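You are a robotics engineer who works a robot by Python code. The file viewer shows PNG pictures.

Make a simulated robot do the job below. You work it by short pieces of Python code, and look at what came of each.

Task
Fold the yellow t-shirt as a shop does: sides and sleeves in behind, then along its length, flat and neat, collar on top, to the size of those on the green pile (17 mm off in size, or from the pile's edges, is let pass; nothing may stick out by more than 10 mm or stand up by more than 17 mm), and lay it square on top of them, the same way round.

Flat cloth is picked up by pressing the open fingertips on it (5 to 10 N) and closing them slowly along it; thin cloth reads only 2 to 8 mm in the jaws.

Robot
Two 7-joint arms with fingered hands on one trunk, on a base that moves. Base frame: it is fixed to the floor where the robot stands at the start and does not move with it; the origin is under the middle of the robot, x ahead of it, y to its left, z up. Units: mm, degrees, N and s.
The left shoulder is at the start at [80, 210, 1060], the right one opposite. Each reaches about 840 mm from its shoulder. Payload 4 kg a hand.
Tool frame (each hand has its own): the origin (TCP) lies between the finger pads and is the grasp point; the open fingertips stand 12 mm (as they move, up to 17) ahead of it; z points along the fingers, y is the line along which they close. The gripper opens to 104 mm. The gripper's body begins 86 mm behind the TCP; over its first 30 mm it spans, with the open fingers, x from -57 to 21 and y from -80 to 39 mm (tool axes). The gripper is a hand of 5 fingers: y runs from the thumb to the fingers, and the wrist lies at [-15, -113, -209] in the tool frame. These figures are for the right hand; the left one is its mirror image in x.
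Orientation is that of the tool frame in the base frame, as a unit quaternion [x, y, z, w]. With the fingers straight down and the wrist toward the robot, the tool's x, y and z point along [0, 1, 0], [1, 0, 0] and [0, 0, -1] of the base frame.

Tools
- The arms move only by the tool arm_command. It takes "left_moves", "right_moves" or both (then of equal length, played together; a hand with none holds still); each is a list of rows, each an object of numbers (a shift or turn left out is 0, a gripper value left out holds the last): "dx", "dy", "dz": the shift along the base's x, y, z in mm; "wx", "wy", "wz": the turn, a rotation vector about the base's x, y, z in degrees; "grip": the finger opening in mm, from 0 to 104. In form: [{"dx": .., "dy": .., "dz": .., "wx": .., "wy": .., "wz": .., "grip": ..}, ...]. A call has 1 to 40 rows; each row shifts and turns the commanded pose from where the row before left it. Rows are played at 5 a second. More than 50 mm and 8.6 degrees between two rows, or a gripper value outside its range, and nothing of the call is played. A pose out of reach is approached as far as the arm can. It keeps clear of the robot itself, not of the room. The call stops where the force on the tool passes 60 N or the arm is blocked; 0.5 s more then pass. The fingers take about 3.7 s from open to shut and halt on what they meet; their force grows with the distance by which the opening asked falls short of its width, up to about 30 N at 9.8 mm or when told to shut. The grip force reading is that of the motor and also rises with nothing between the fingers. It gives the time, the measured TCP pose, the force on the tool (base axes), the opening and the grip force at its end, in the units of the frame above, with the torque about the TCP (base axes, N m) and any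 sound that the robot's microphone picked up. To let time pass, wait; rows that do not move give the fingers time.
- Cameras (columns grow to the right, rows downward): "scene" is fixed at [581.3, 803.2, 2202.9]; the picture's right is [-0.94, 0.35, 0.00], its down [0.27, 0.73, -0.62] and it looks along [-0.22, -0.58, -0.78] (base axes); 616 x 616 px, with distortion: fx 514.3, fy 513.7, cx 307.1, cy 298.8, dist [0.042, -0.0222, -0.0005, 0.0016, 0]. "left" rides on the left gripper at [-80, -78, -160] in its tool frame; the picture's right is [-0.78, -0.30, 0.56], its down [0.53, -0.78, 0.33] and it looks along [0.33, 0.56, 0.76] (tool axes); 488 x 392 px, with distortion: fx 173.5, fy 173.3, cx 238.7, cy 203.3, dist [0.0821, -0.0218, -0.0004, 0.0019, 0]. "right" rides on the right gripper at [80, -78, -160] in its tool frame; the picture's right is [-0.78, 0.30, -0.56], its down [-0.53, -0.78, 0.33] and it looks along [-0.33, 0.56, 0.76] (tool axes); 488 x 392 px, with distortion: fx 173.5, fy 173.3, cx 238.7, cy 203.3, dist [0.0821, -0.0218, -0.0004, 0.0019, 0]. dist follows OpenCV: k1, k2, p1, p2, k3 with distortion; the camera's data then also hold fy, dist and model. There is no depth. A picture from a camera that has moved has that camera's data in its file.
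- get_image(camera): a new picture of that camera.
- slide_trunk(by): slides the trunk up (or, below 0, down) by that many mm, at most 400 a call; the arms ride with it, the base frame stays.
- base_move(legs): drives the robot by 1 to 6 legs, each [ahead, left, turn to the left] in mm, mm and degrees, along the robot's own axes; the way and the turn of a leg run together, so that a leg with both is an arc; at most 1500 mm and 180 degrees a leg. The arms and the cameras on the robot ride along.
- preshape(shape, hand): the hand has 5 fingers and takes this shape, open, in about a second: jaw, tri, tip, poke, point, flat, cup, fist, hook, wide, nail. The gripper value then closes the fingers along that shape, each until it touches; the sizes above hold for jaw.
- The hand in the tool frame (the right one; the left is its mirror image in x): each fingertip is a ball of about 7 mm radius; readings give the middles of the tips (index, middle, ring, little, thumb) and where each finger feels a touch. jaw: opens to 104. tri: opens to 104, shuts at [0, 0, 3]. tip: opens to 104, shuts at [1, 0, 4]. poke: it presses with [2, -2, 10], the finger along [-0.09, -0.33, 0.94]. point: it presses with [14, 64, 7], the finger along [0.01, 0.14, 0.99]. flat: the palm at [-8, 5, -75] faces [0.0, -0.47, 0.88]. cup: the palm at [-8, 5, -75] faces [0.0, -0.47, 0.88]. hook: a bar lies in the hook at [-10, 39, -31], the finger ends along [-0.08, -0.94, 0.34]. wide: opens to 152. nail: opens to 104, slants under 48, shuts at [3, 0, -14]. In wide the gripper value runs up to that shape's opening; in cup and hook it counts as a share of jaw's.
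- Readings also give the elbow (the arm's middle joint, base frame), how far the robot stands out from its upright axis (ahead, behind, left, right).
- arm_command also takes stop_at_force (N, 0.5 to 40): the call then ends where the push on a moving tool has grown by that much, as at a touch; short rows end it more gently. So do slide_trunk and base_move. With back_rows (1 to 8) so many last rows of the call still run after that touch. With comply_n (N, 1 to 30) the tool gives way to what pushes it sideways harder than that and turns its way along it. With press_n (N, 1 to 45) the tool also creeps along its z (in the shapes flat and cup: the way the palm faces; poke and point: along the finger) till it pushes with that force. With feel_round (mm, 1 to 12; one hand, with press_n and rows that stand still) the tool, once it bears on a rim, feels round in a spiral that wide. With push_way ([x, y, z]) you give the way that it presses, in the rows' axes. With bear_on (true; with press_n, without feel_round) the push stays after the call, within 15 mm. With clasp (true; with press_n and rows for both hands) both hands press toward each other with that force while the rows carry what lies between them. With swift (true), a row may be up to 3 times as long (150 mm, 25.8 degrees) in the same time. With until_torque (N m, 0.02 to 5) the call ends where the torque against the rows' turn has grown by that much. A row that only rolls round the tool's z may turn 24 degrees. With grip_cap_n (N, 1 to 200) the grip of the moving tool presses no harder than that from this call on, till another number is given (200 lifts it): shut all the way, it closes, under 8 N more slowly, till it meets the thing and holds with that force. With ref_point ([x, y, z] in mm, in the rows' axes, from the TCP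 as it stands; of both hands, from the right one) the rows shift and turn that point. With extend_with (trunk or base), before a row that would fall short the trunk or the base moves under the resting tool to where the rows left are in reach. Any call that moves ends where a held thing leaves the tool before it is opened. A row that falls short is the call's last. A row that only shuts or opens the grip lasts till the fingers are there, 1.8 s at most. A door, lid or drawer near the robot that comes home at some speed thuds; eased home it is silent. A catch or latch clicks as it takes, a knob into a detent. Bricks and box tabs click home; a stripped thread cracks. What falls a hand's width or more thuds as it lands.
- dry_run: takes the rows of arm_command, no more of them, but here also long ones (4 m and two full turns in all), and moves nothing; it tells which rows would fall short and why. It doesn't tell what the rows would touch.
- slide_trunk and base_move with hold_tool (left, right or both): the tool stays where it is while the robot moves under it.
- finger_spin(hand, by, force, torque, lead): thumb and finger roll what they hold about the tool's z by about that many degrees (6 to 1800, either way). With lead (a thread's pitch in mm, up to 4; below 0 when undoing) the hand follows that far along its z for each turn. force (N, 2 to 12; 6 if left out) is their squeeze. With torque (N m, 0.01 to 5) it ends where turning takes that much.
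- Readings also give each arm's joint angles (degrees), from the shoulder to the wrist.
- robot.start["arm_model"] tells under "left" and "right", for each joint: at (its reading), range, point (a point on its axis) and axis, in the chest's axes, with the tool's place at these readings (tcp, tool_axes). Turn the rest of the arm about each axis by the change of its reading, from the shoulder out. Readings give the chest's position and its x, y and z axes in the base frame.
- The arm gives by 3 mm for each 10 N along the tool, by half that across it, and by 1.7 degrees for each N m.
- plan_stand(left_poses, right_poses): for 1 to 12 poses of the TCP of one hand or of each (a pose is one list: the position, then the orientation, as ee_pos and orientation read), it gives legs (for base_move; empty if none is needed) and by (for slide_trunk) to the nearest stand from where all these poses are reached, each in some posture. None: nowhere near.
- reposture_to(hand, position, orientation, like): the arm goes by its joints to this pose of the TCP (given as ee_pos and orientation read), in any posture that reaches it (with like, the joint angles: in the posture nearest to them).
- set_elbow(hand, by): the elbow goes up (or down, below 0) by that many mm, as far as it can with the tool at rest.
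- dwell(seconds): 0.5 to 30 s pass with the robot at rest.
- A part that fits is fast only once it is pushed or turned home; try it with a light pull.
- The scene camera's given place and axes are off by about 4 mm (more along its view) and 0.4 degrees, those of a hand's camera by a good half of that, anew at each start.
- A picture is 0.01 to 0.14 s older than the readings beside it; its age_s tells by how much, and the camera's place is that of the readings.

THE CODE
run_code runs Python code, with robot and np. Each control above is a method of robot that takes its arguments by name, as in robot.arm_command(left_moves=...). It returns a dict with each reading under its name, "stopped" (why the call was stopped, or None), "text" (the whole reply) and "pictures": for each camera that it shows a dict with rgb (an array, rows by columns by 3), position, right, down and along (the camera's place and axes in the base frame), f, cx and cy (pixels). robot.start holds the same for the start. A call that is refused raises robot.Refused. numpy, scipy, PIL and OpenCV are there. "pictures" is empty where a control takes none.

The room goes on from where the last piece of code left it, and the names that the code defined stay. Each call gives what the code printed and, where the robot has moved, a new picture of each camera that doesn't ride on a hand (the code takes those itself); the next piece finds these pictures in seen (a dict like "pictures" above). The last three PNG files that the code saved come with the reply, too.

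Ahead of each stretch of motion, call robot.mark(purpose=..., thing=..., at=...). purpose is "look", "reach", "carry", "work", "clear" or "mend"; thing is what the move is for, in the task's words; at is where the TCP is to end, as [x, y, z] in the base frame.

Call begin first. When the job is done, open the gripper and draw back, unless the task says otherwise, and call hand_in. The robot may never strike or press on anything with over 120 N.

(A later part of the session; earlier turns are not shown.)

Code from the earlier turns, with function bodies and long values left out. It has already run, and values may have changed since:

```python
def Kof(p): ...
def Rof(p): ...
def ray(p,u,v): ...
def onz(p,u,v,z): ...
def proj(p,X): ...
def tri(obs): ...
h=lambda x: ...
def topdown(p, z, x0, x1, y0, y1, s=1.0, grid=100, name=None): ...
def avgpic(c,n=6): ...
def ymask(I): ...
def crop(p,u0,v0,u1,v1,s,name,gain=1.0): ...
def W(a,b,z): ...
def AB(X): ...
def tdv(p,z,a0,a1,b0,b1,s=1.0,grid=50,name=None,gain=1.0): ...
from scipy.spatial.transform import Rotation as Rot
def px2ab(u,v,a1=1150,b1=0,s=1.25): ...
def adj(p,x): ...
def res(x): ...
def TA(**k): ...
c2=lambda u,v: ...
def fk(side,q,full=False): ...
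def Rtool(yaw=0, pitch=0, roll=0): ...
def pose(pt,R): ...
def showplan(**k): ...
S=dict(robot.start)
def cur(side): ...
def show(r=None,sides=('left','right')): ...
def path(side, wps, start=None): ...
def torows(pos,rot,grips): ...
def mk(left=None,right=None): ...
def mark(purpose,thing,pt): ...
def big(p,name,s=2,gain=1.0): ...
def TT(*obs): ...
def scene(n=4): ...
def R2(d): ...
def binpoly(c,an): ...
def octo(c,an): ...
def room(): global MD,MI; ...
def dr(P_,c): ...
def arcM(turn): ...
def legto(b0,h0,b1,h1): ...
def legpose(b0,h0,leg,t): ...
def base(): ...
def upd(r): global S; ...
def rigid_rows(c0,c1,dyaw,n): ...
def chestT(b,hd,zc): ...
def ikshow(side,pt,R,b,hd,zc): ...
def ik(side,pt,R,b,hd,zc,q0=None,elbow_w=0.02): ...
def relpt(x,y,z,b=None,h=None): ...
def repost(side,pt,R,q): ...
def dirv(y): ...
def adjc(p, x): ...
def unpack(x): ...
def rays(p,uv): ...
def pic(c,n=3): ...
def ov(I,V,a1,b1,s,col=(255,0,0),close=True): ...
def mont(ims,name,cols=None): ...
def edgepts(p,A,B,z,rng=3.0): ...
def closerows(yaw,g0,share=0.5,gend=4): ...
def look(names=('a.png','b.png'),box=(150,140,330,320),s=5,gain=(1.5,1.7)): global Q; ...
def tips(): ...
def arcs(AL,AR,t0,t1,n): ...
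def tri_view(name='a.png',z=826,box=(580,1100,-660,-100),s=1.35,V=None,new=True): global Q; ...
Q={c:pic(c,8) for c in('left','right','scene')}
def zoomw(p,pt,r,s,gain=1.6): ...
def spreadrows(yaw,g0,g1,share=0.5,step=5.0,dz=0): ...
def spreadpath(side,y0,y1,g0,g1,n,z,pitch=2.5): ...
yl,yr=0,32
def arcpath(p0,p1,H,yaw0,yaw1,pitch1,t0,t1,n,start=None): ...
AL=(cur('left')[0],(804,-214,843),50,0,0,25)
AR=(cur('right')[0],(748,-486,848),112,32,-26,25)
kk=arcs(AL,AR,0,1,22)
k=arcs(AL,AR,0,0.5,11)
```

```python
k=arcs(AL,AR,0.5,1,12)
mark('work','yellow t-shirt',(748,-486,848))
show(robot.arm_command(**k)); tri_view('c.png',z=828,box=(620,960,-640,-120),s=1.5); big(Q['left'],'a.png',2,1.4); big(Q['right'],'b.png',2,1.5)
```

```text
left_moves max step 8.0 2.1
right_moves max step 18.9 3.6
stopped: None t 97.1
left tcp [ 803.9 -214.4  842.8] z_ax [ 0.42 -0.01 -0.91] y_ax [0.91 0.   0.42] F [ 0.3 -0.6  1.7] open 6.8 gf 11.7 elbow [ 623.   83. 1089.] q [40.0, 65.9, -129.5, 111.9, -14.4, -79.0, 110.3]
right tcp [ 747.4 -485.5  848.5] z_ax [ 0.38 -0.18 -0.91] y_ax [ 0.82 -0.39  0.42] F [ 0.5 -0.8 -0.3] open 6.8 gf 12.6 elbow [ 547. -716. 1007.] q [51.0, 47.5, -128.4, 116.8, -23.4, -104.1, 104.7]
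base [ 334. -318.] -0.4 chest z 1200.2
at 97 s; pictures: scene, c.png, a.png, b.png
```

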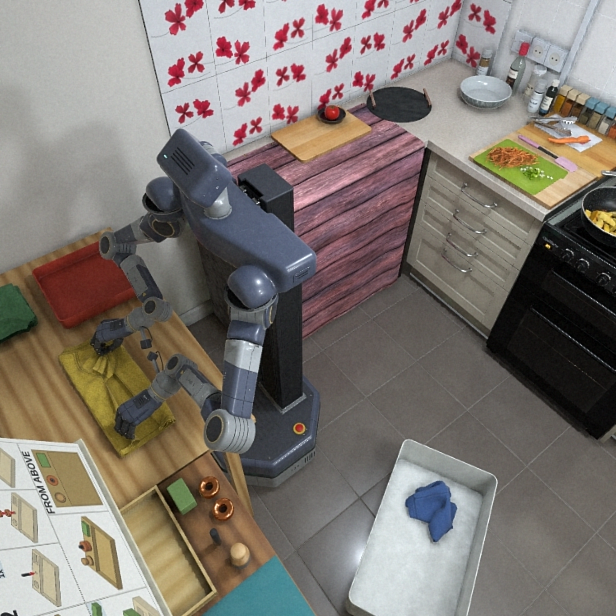

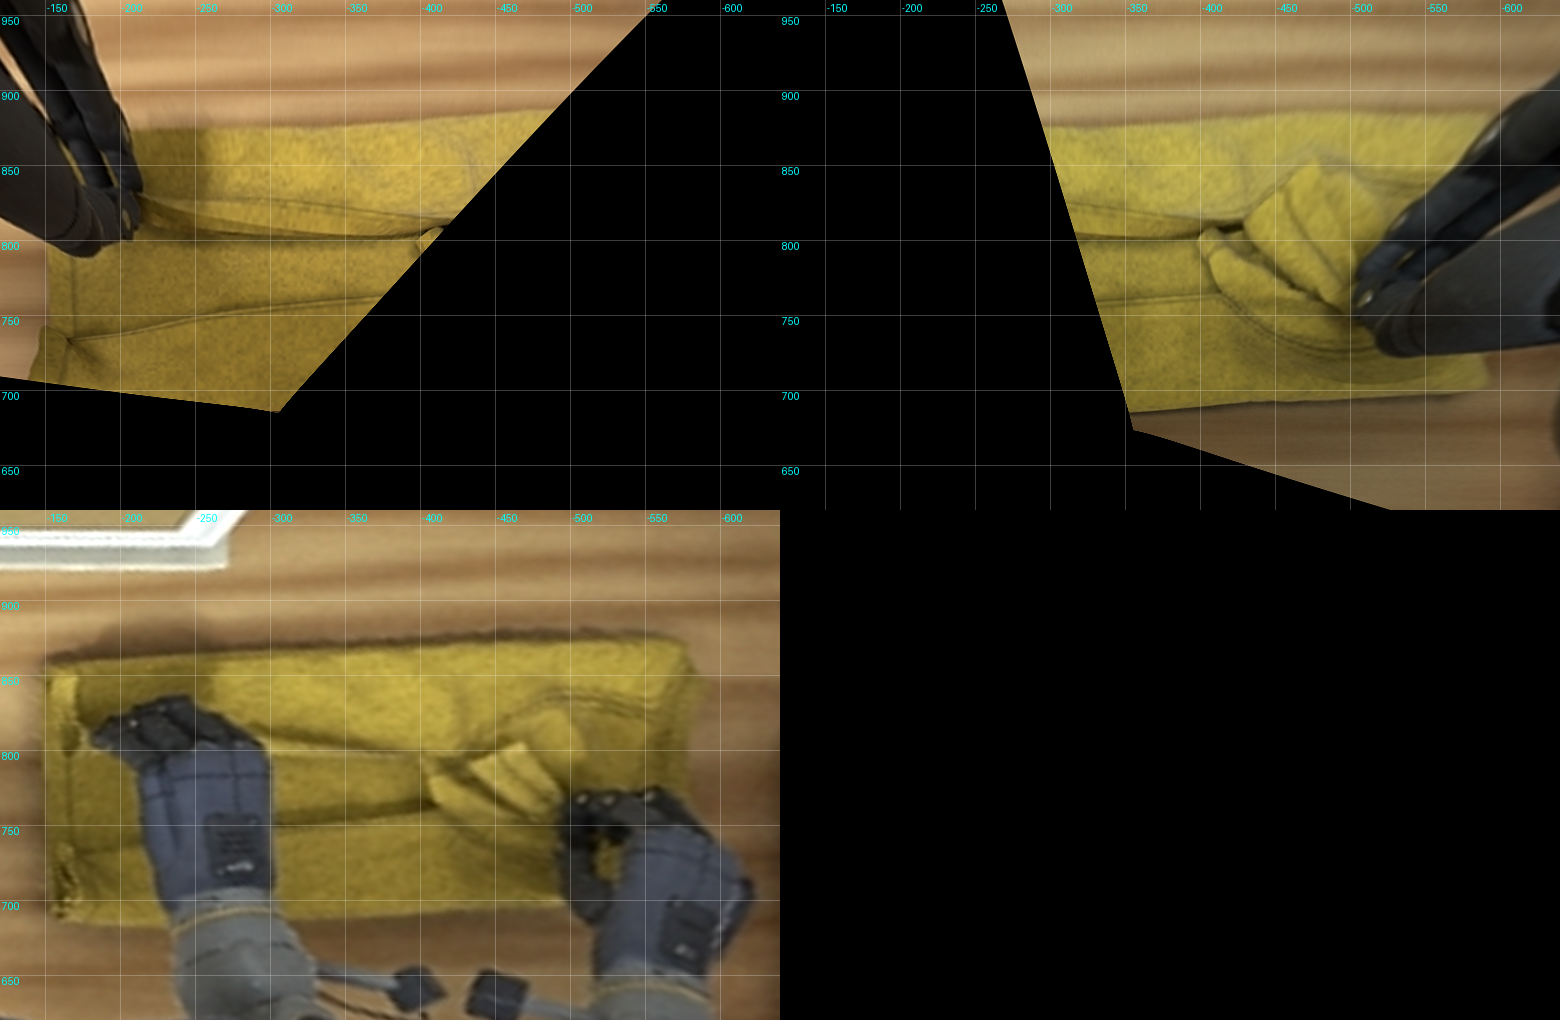

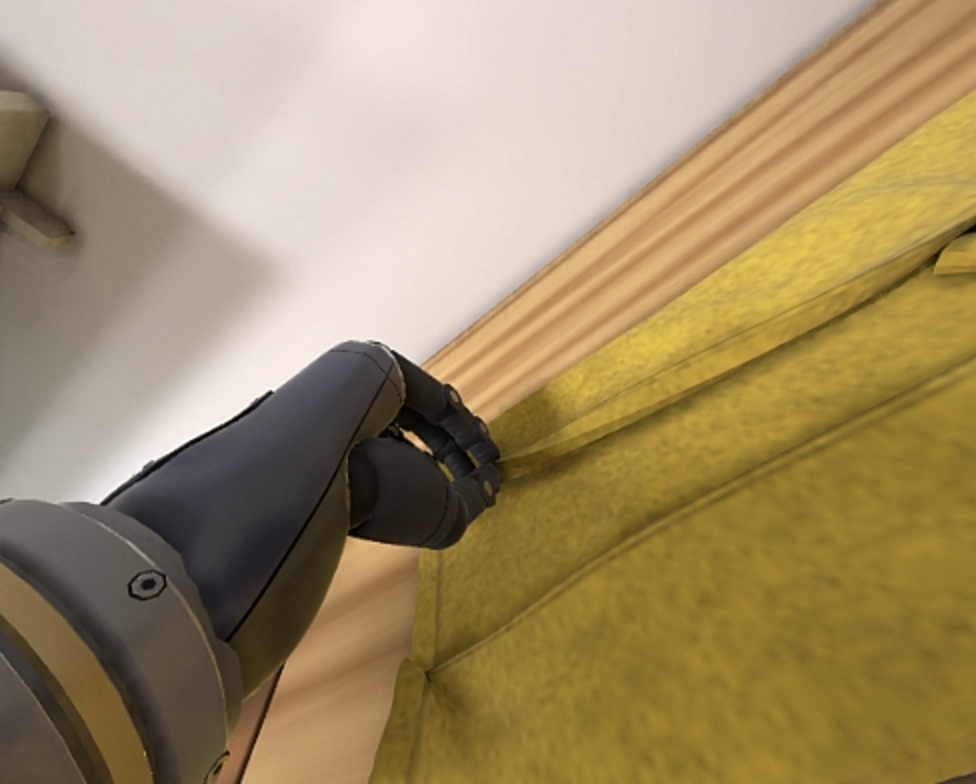

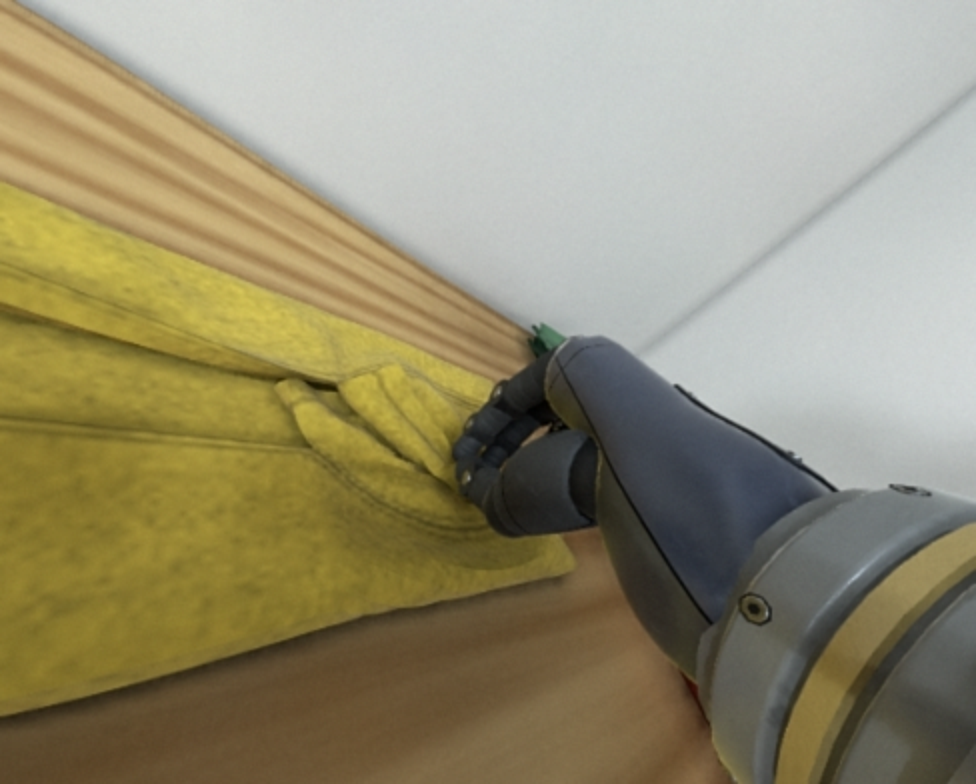

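```python
pl,pr=cur('left')[0],cur('right')[0]
k=mk(left=[(3,pl+[-13,0,-1],None),(3,pl+[-18,0,3],Rtool(0,18),24),(6,pl+[-20,0,75],Rtool(0,0))],
     right=[(3,pr+[-11,0,-1],None),(3,pr+[-16,1,3],Rtool(-26,18),24),(6,pr+[0,-10,85],Rtool(-26,0))])
d=robot.dry_run(**k)['text']; print(d[:100])
if d.startswith('every'):
    mark('clear','yellow t-shirt',pr+[0,-10,85])
    show(robot.arm_command(**k)); tri_view('c.png',z=831,box=(640,920,-640,-120),s=1.5); big(Q['left'],'a.png',2,1.4); big(Q['right'],'b.png',2,1.5)
```

```text
left_moves 12 max step 18.3 3.0
right_moves 12 max step 21.8 3.0
every row is in reach
left fingertips at the last pose, as now bent (base frame): [[824.0, 31.0, 914
stopped: None t 100.0
left tcp [ 783.7 -214.2  917.8] z_ax [-0.    0.01 -1.  ] y_ax [ 1. -0. -0.] F [-0.9  0.9 -2.1] open 22.0 gf 0.1 elbow [ 635.   97. 1162.] q [39.8, 81.8, -102.8, 117.7, 39.4, -78.3, 86.2]
right tcp [ 748.  -495.8  933.5] z_ax [ 0. -0. -1.] y_ax [ 0.9  -0.44  0.  ] F [-0.3 -1.3  1. ] open 22.7 gf 0.1 elbow [ 557. -719. 1017.] q [48.6, 52.6, -86.9, 125.7, 19.2, -111.5, 79.9]
base [ 334. -318.] -0.4 chest z 1200.2
at 100 s; pictures: scene, c.png, a.png, b.png
```

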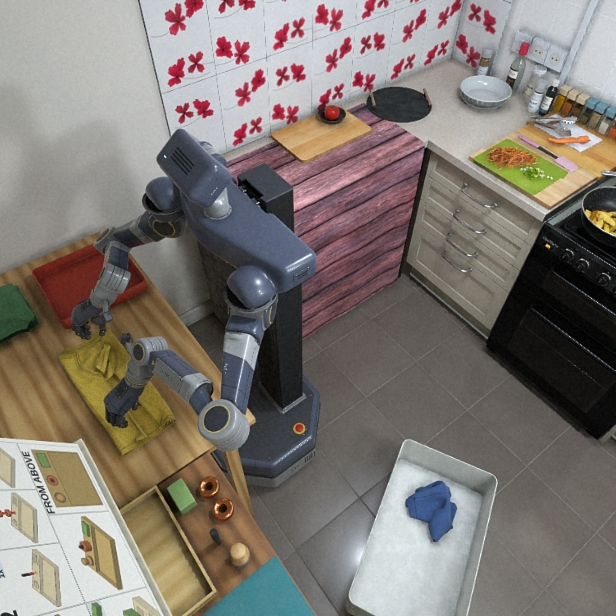

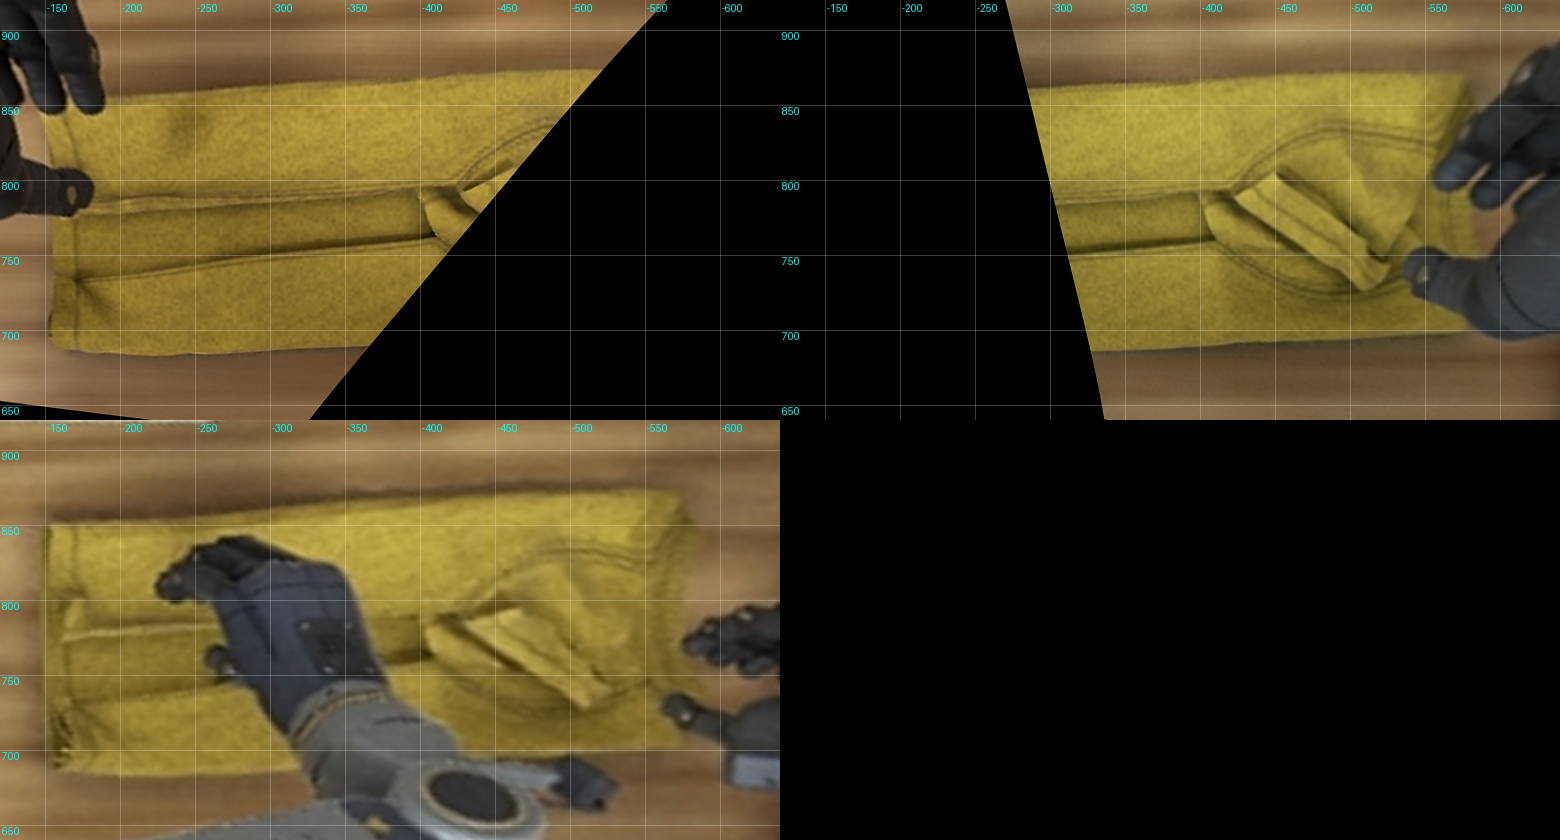

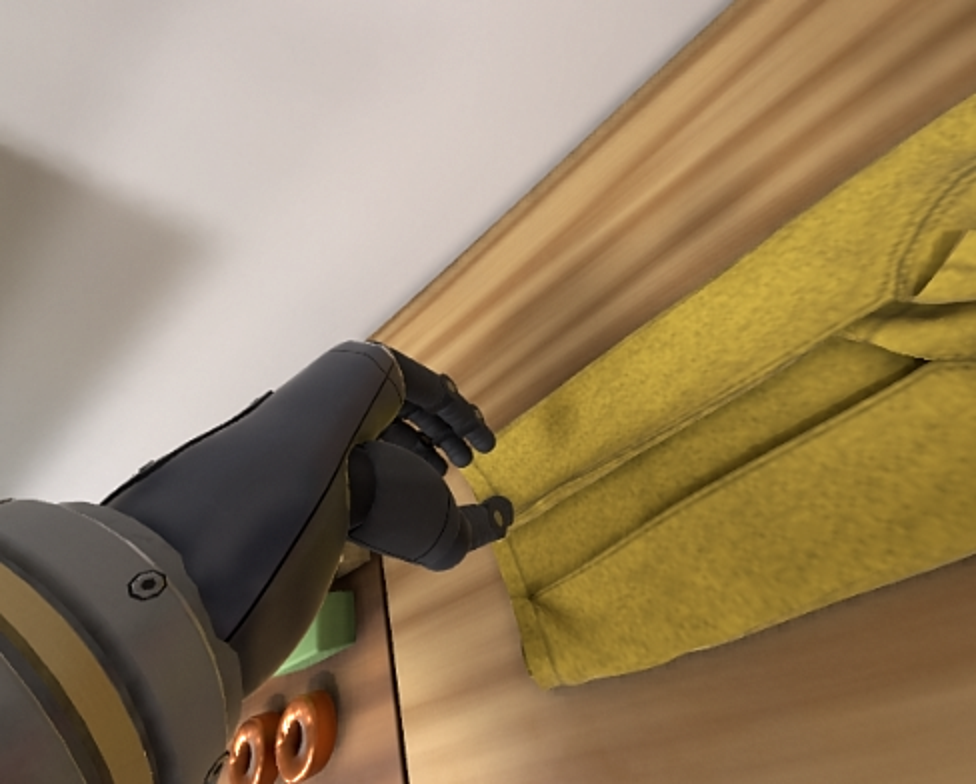

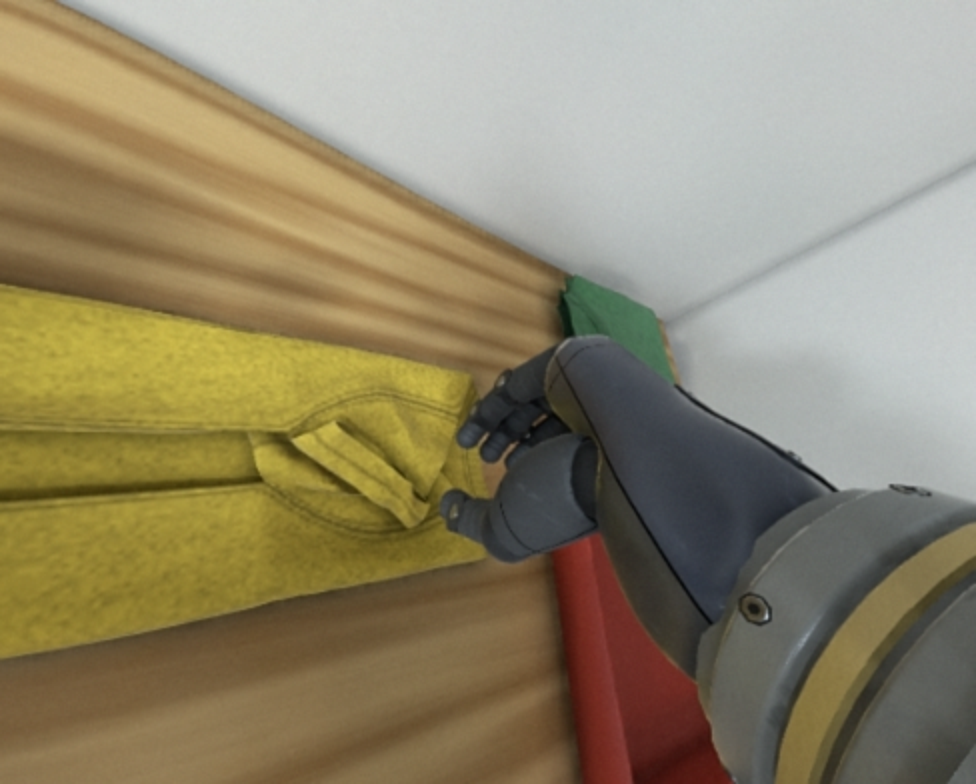

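```python
mont([tdv(Q['left'],831,670,810,-260,-120,4.5,grid=20,gain=1.7),tdv(Q['scene'],831,670,810,-260,-120,4.5,grid=20,gain=1.4)],'a.png')
mont([tdv(Q['right'],838,690,880,-580,-390,3.6,grid=20,gain=1.5),tdv(Q['scene'],838,690,880,-580,-390,3.6,grid=20,gain=1.4)],'b.png')
```

```text
at 100 s; pictures: a.png, b.png
```

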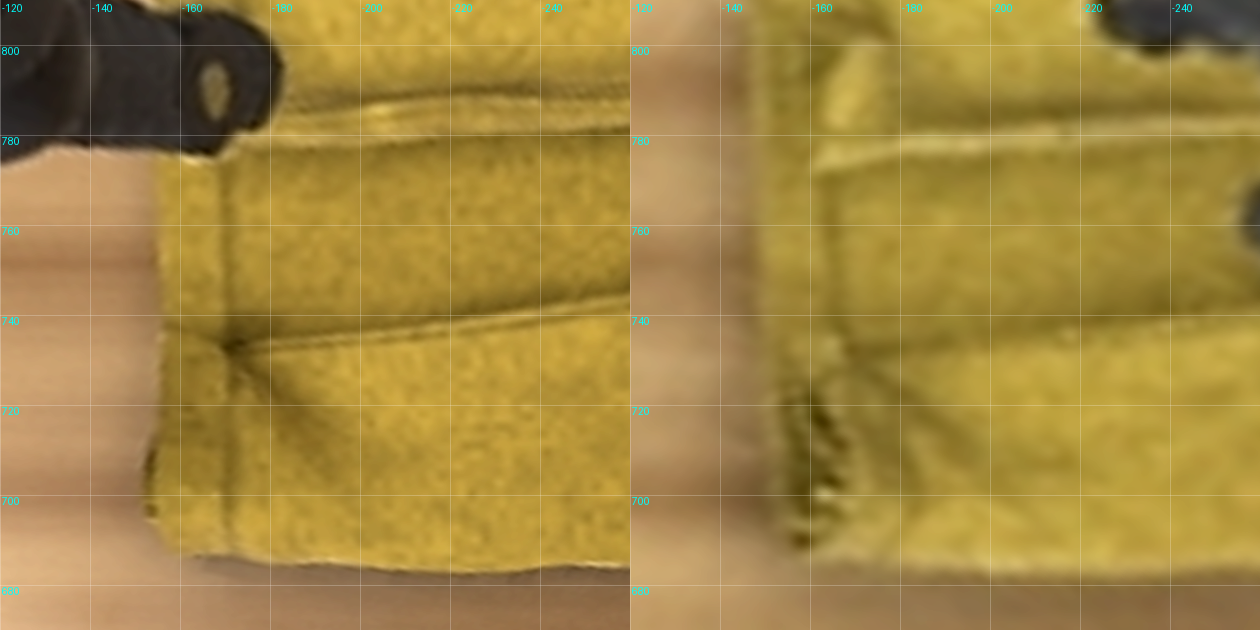

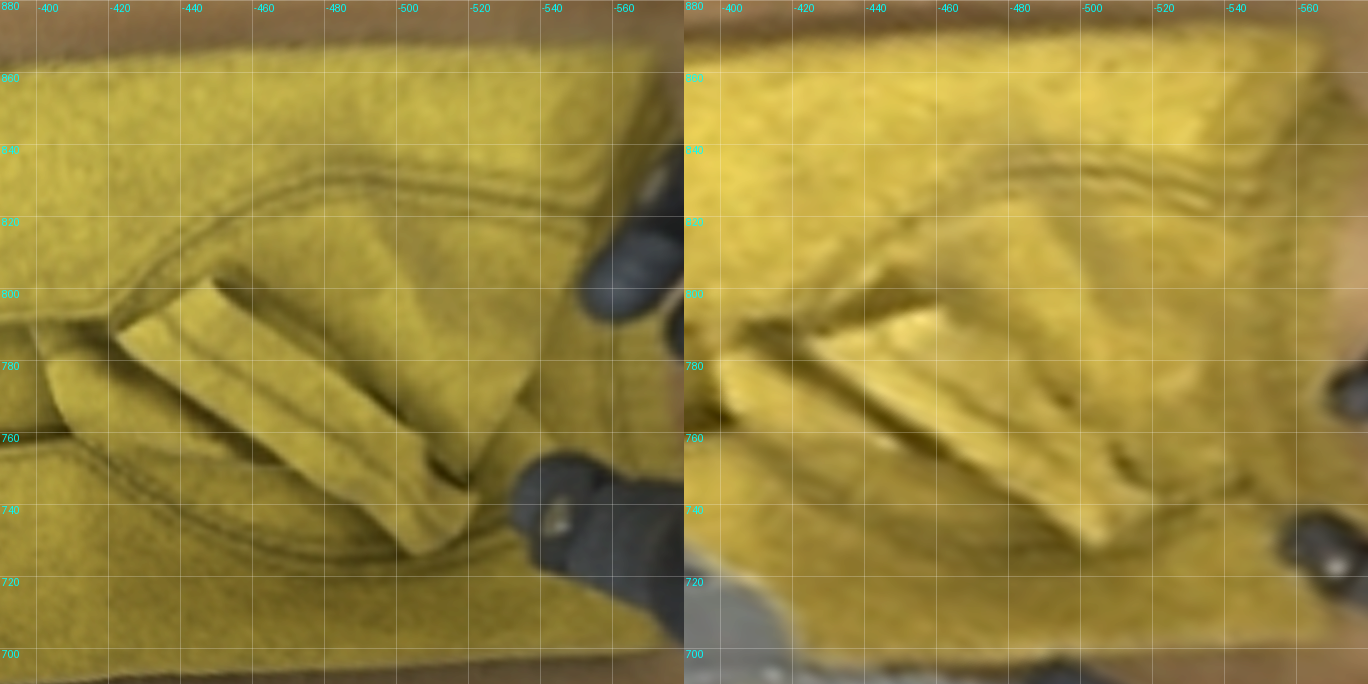

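```python
yr=-35; sR=np.array([797,-493,0.])
k=mk(left=[(12,(712,-168,905),Rtool(-80,0),24)],right=[(7,sR+[4,-3,875],Rtool(yr,-3),5),(5,sR+[0,0,836.5],None)])
rows2=spreadrows(yr,5,95,share=-0.5)
print(robot.dry_run(left_moves=k['left_moves']+[{}]*len(rows2),right_moves=k['right_moves']+rows2)['text'][:300])
```

```text
left_moves 12 max step 8.9 6.7
right_moves 12 max step 14.9 1.3
every row is in reach
left fingertips at the last pose, as now bent (base frame): [[734.0, 36.0, 901.0], [749.0, 44.0, 901.0], [764.0, 52.0, 905.0], [777.0, 57.0, 917.0], [721.0, 73.0, 902.0]]
right fingertips at the last pose, as now bent (base frame): [[885.0, -216.0, 831.0], [880.0, -233.0, 831.0
at 100 s; pictures: scene
```

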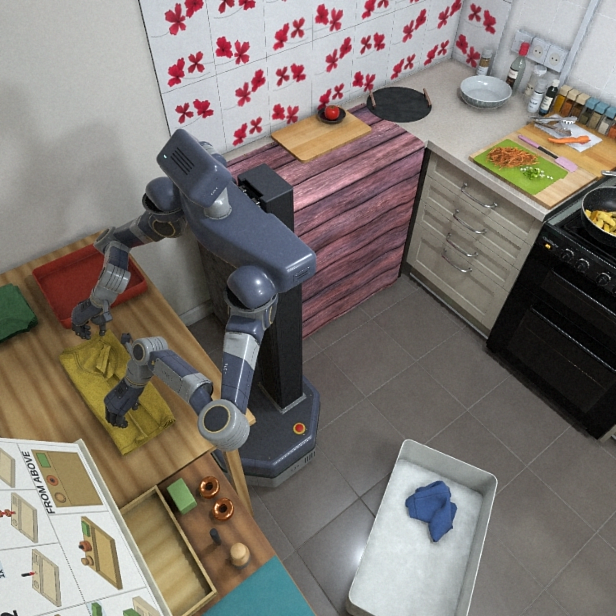

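```python
mark('mend','yellow t-shirt',sR+[0,0,837])
show(robot.arm_command(**k),['right'])
Q['right']=pic('right'); crop(Q['right'],130,140,340,350,4,'a.png',1.7)
f0=S['right_wrist_force'][2]
if f0<8:
    show(robot.arm_command(right_moves=spreadrows(yr,5,92,share=-0.5,dz=2.2)),['right'])
    Q['right']=pic('right'); crop(Q['right'],130,140,340,350,4,'b.png',1.7)
```

```text
stopped: None t 103.7
right tcp [ 797.1 -492.8  837.4] z_ax [-0.04  0.03 -1.  ] y_ax [ 0.82 -0.57 -0.05] F [-0.  -0.4  3.7] open 4.7 gf 0.1 elbow [ 550. -698.  993.] q [46.4, 45.9, -92.3, 105.3, 11.9, -97.9, 85.7]
base [ 334. -318.] -0.4 chest z 1200.7
stopped: None t 107.8
right tcp [ 760.9 -468.2  838.2] z_ax [-0.04  0.02 -1.  ] y_ax [ 0.82 -0.57 -0.05] F [-0.3 -2.2  3.2] open 92.9 gf 0.1 elbow [ 544. -687.  980.] q [45.2, 42.3, -95.8, 110.5, 7.9, -103.6, 89.8]
base [ 334. -318.] -0.4 chest z 1200.6
at 108 s; pictures: scene, a.png, b.png
```

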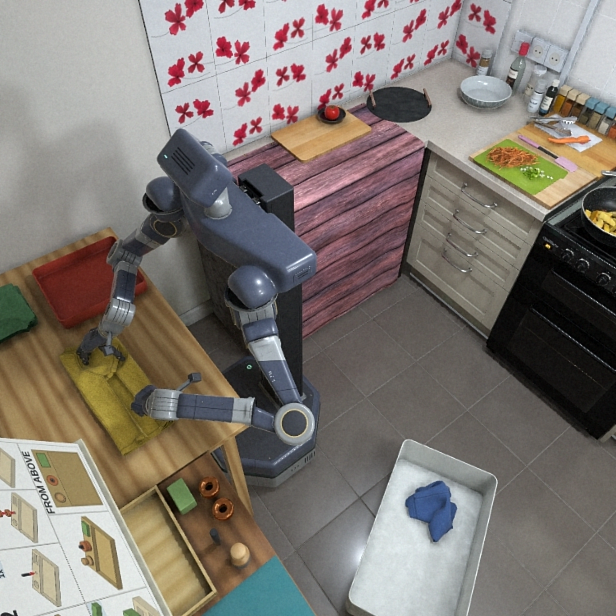

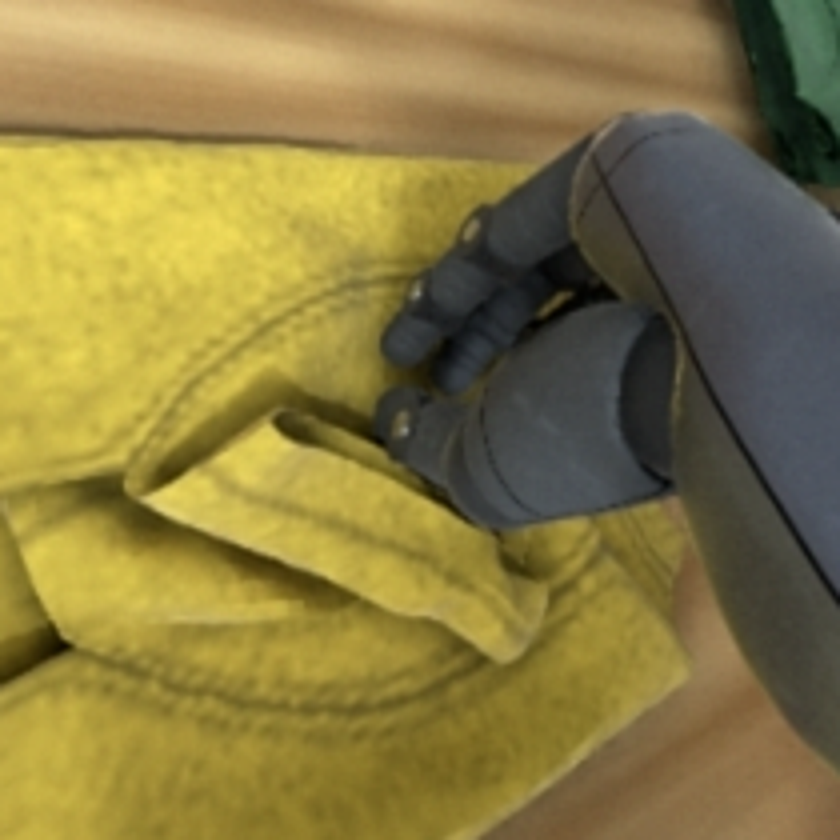

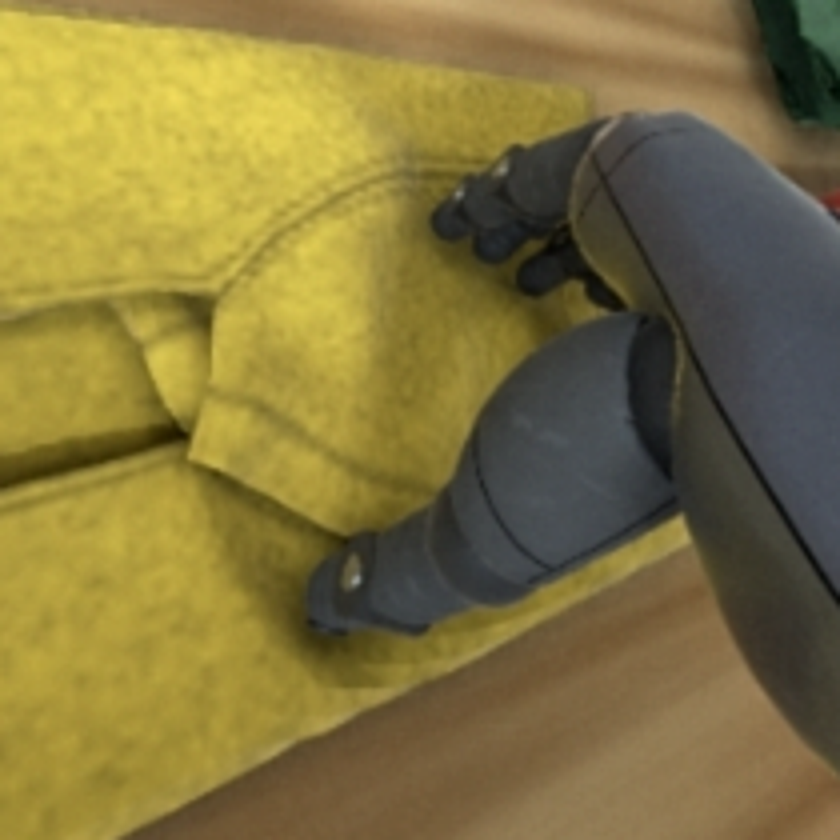

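```python
pr=cur('right')[0]
k=mk(left=[(18,(712,-176,880),Rtool(-87,0),24)],right=[(3,pr+[0,0,35],Rtool(-28,-2)),(8,(815,-330,935),Rtool(35,0),24),(7,(826,-166,885),Rtool(88,0))])
d=robot.dry_run(**k)['text']; print(d[:300])
ikshow('right',(826,-166,835),Rtool(88,0),*base(),1200);ikshow('right',(844,-564,850),Rtool(88,15),*base(),1200);ikshow('left',(712,-176,835),Rtool(-87,0),*base(),1200);ikshow('left',(730,-563,850),Rtool(-87,-10),*base(),1200)
tdv(Q['scene'],885,480,900,-1000,-560,2,name='a.png')
```

```text
left_moves 18 max step 1.8 0.4
right_moves 18 max step 29.1 7.9
every row is in reach
left fingertips at the last pose, as now bent (base frame): [[733.0, 27.0, 876.0], [749.0, 33.0, 876.0], [765.0, 39.0, 880.0], [779.0, 42.0, 892.0], [725.0, 66.0, 877.0]]
right fingertips at the last pose, as now bent (base frame): [[817.0, 142.0, 881.0], [833.0, 149.0, 881.0],
r (826, -166, 835) q [ -5.  59. -65.  53.  75. -60. -43.] err 0.0 0.0 elbow [ 663. -525. 1038.]
r (844, -564, 850) q [ 47.  53. -57.  53.  93. -93. -93.] err 0.0 0.0 elbow [ 553. -711. 1010.]
l (712, -176, 835) q [ 69.  46. -91. 102.  78. -77. -58.] err 0.0 0.0 elbow [474. 102. 993.]
l (730, -563, 850) q [-23.  65. -71.  54.  66. -63. -16.] err 0.0 0.0 elbow [ 668. -195. 1068.]
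at 108 s; pictures: scene, a.png
```

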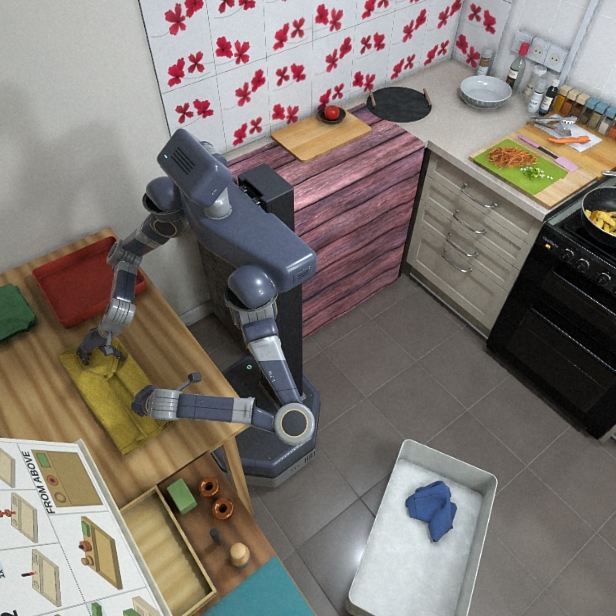

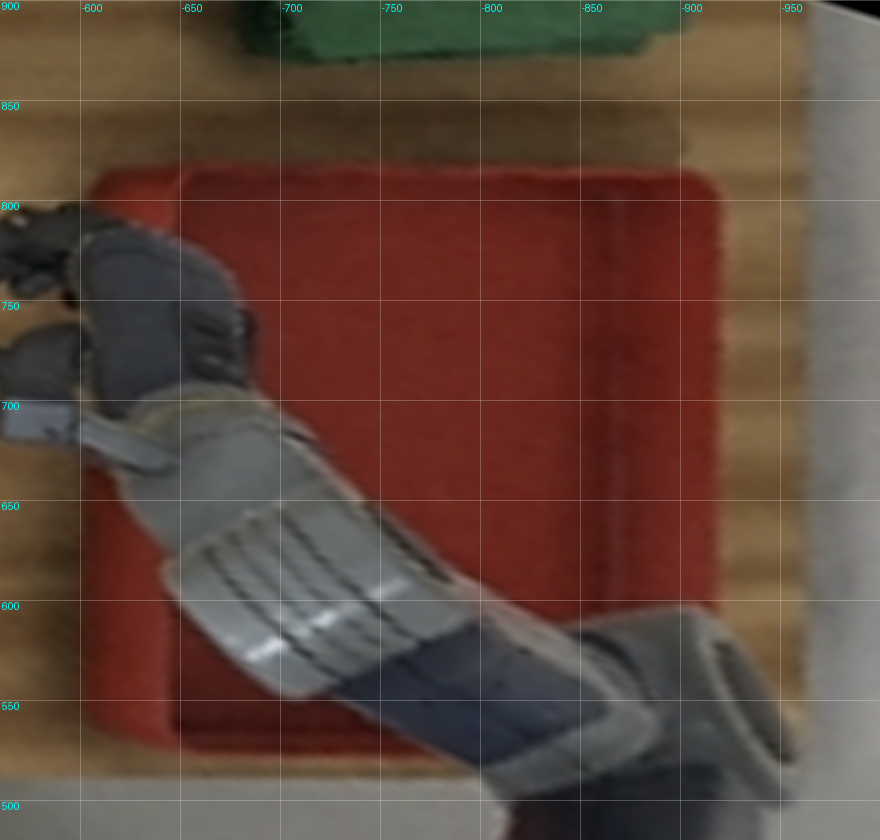

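```python
mark('reach','yellow t-shirt',(826,-166,836))
show(robot.arm_command(**k)); tri_view('c.png',z=829,box=(640,920,-640,-120),s=1.5); big(Q['left'],'a.png',2,1.4); big(Q['right'],'b.png',2,1.5)
```

```text
stopped: None t 112.6
left tcp [ 711.2 -175.6  879.7] z_ax [ 0.  0. -1.] y_ax [ 0.06 -1.   -0.  ] F [ 0.6 -0.2 -2.1] open 22.0 gf 0.3 elbow [ 511.  156. 1087.] q [66.9, 67.3, -98.8, 107.8, 93.1, -63.2, -50.4]
right tcp [ 826.1 -166.3  884.7] z_ax [-0.01 -0.01 -1.  ] y_ax [ 0.03  1.   -0.01] F [ 0.4 -1.2  0.6] open 25.6 gf 0.1 elbow [ 691. -542. 1081.] q [-1.0, 67.6, -75.0, 60.3, 83.7, -60.2, -35.4]
base [ 334. -318.] -0.4 chest z 1200.3
at 113 s; pictures: scene, c.png, a.png, b.png
```

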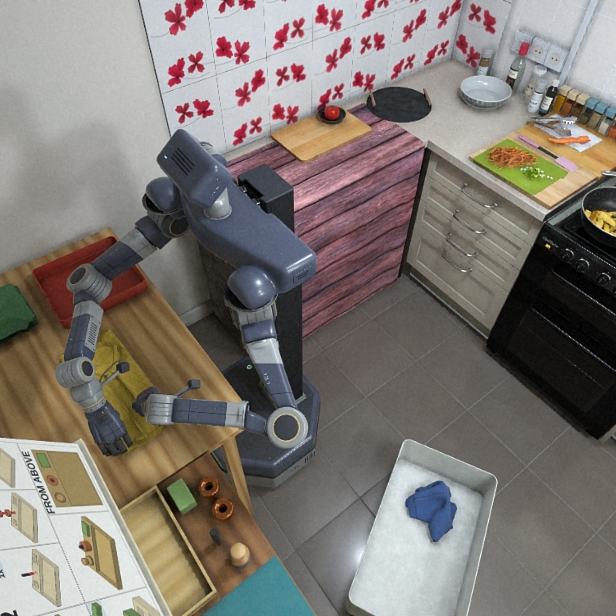

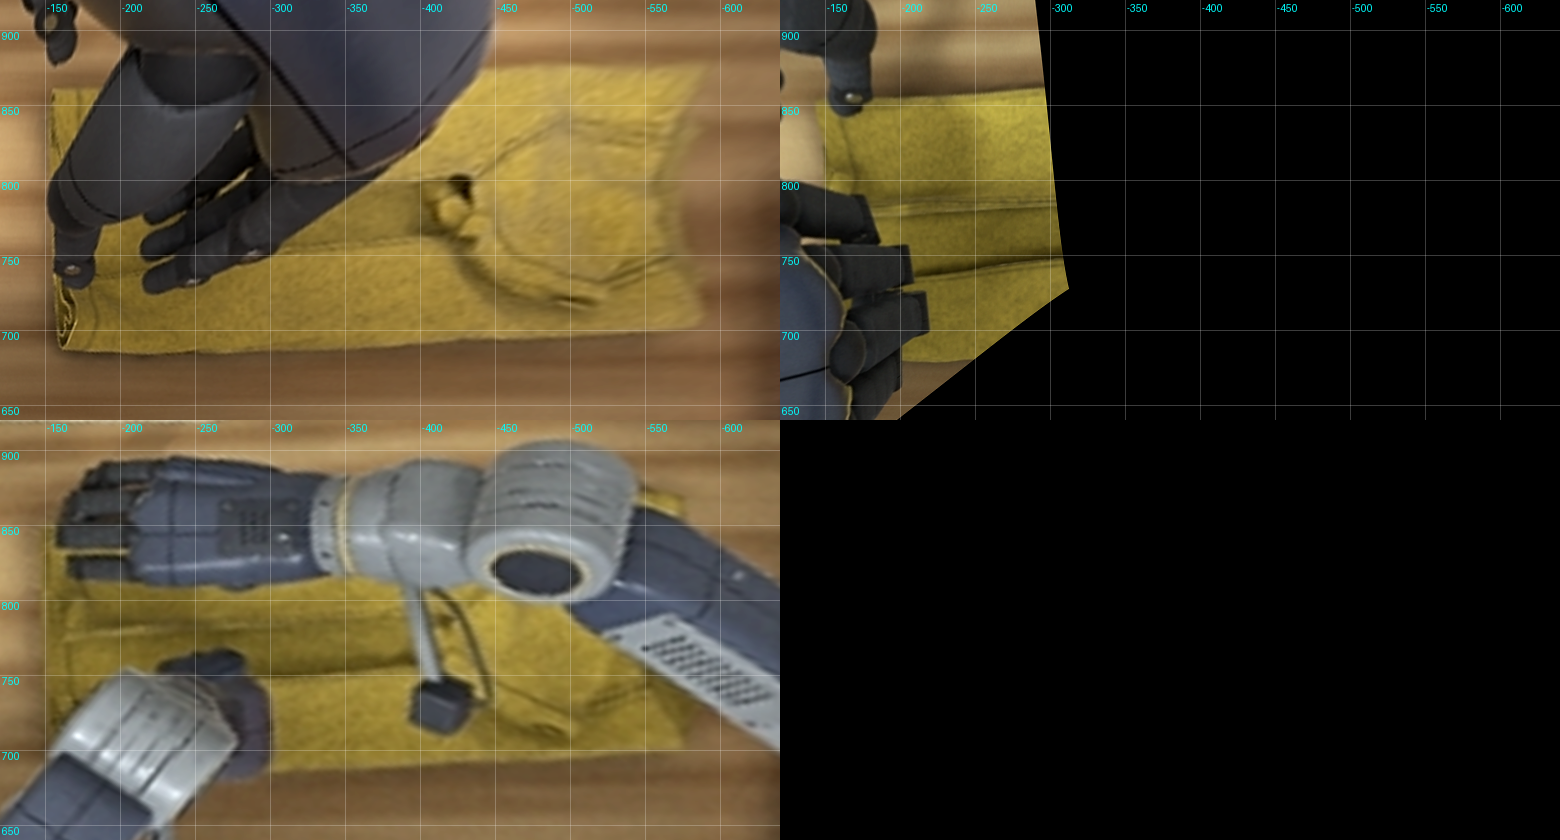

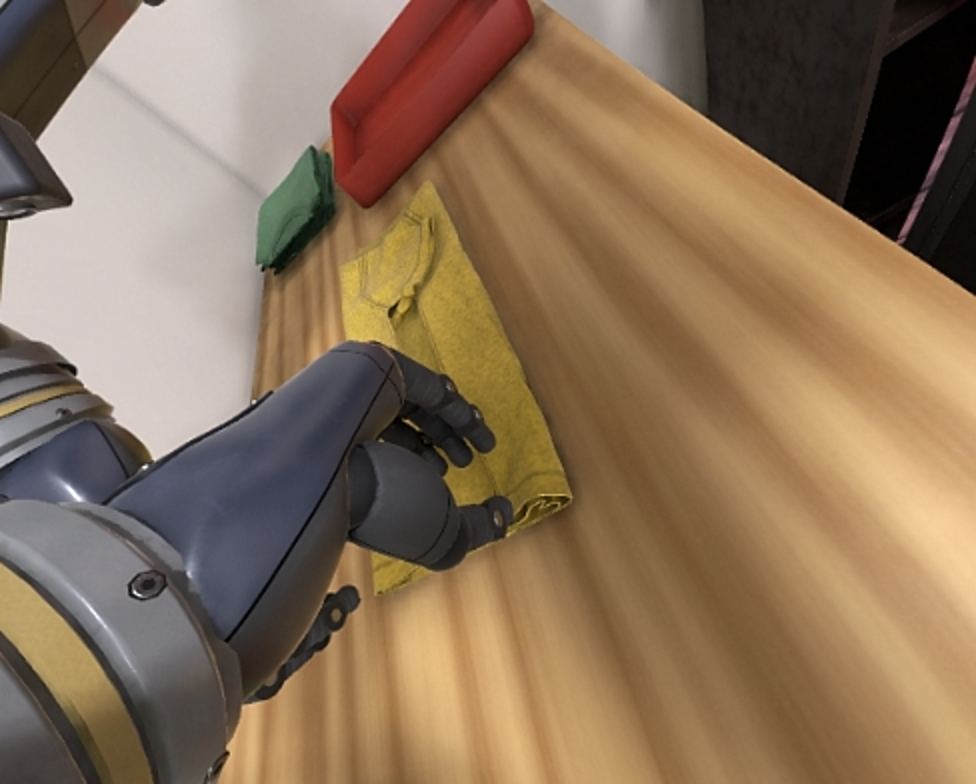

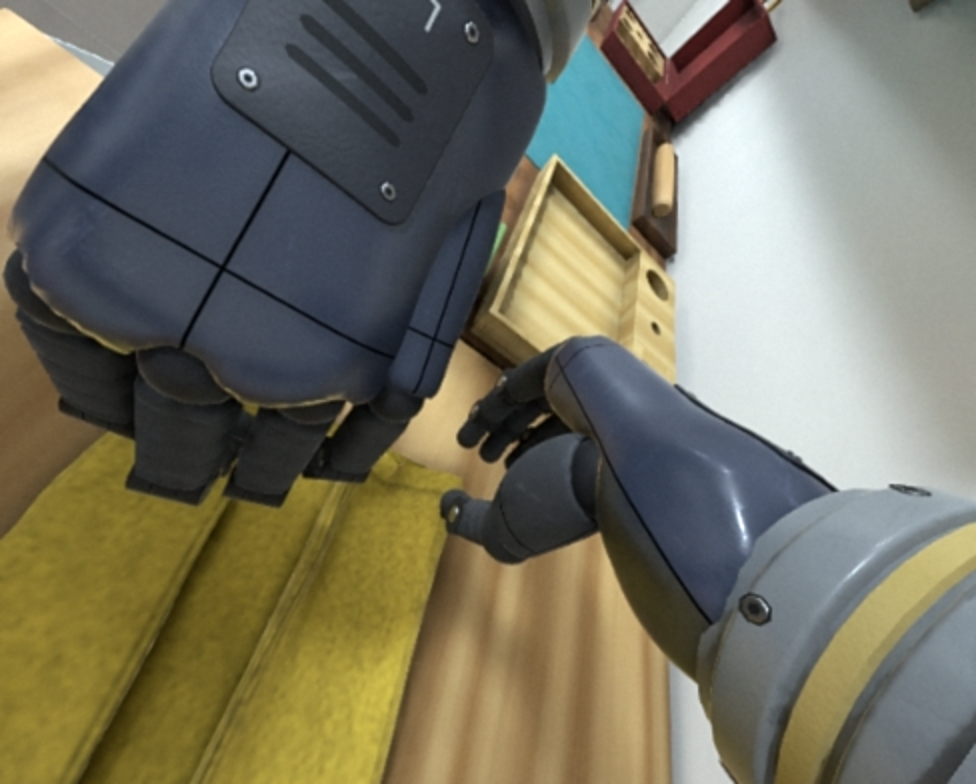

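```python
k=mk(left=[(6,(710,-180,835.5),Rtool(-87,1),27)],right=[(6,(826,-172,834.5),Rtool(89,-0.5),29)])
mark('reach','yellow t-shirt',(826,-178,834))
show(robot.arm_command(**k))
if max(S['left_wrist_force'][2],S['right_wrist_force'][2])<12:
    show(robot.arm_command(left_moves=[{}]+closerows(-87,27,0.35,8),right_moves=[{}]+closerows(89,27,-0.35,8),press_n=6,grip_cap_n=14)); tips(); look()
```

```text
left_moves 6 max step 9.1 0.2
right_moves 6 max step 10.3 0.2
stopped: None t 114.1
left tcp [ 709.9 -179.8  836. ] z_ax [-0.   -0.01 -1.  ] y_ax [ 0.05 -1.    0.01] F [-0.8 -1.3  2.6] open 25.2 gf 0.1 elbow [ 505.  147. 1067.] q [67.4, 62.4, -104.3, 103.4, 90.4, -59.5, -55.7]
right tcp [ 826.  -172.1  835.6] z_ax [ 0.   -0.01 -1.  ] y_ax [ 0.02  1.   -0.01] F [ 0.6 -0.7  1.7] open 30.6 gf 0.1 elbow [ 679. -542. 1057.] q [-1.4, 62.3, -75.3, 56.7, 82.4, -56.6, -41.5]
base [ 334. -318.] -0.4 chest z 1201.1
stopped: None t 117.4
left tcp [ 710.4 -187.4  833.9] z_ax [ 0.   -0.02 -1.  ] y_ax [ 0.05 -1.    0.02] F [-1.2  0.2  6.2] open 7.9 gf 14.4 elbow [ 510.  145. 1064.] q [66.2, 61.8, -104.4, 103.2, 89.3, -58.7, -54.8]
right tcp [ 825.6 -177.2  833.3] z_ax [ 0. -0. -1.] y_ax [ 0.02  1.   -0.  ] F [-0.4 -0.2  6.7] open 13.0 gf 13.9 elbow [ 677. -546. 1054.] q [-0.4, 61.6, -75.2, 57.2, 82.2, -56.6, -42.3]
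base [ 334. -318.] -0.4 chest z 1201.1
left [[-6.3, 10.4, 3.4], [11.2, 10.2, 3.0], [28.1, 7.3, 0.5], [43.3, 9.4, -12.1], [-1.3, -5.8, 1.0]] None
right [[5.9, 12.7, 3.2], [-11.2, 14.2, 2.9], [-27.7, 9.4, 0.9], [-42.1, 11.8, -11.5], [1.4, -3.8, -0.8]] None
at 117 s; pictures: scene, a.png, b.png
```

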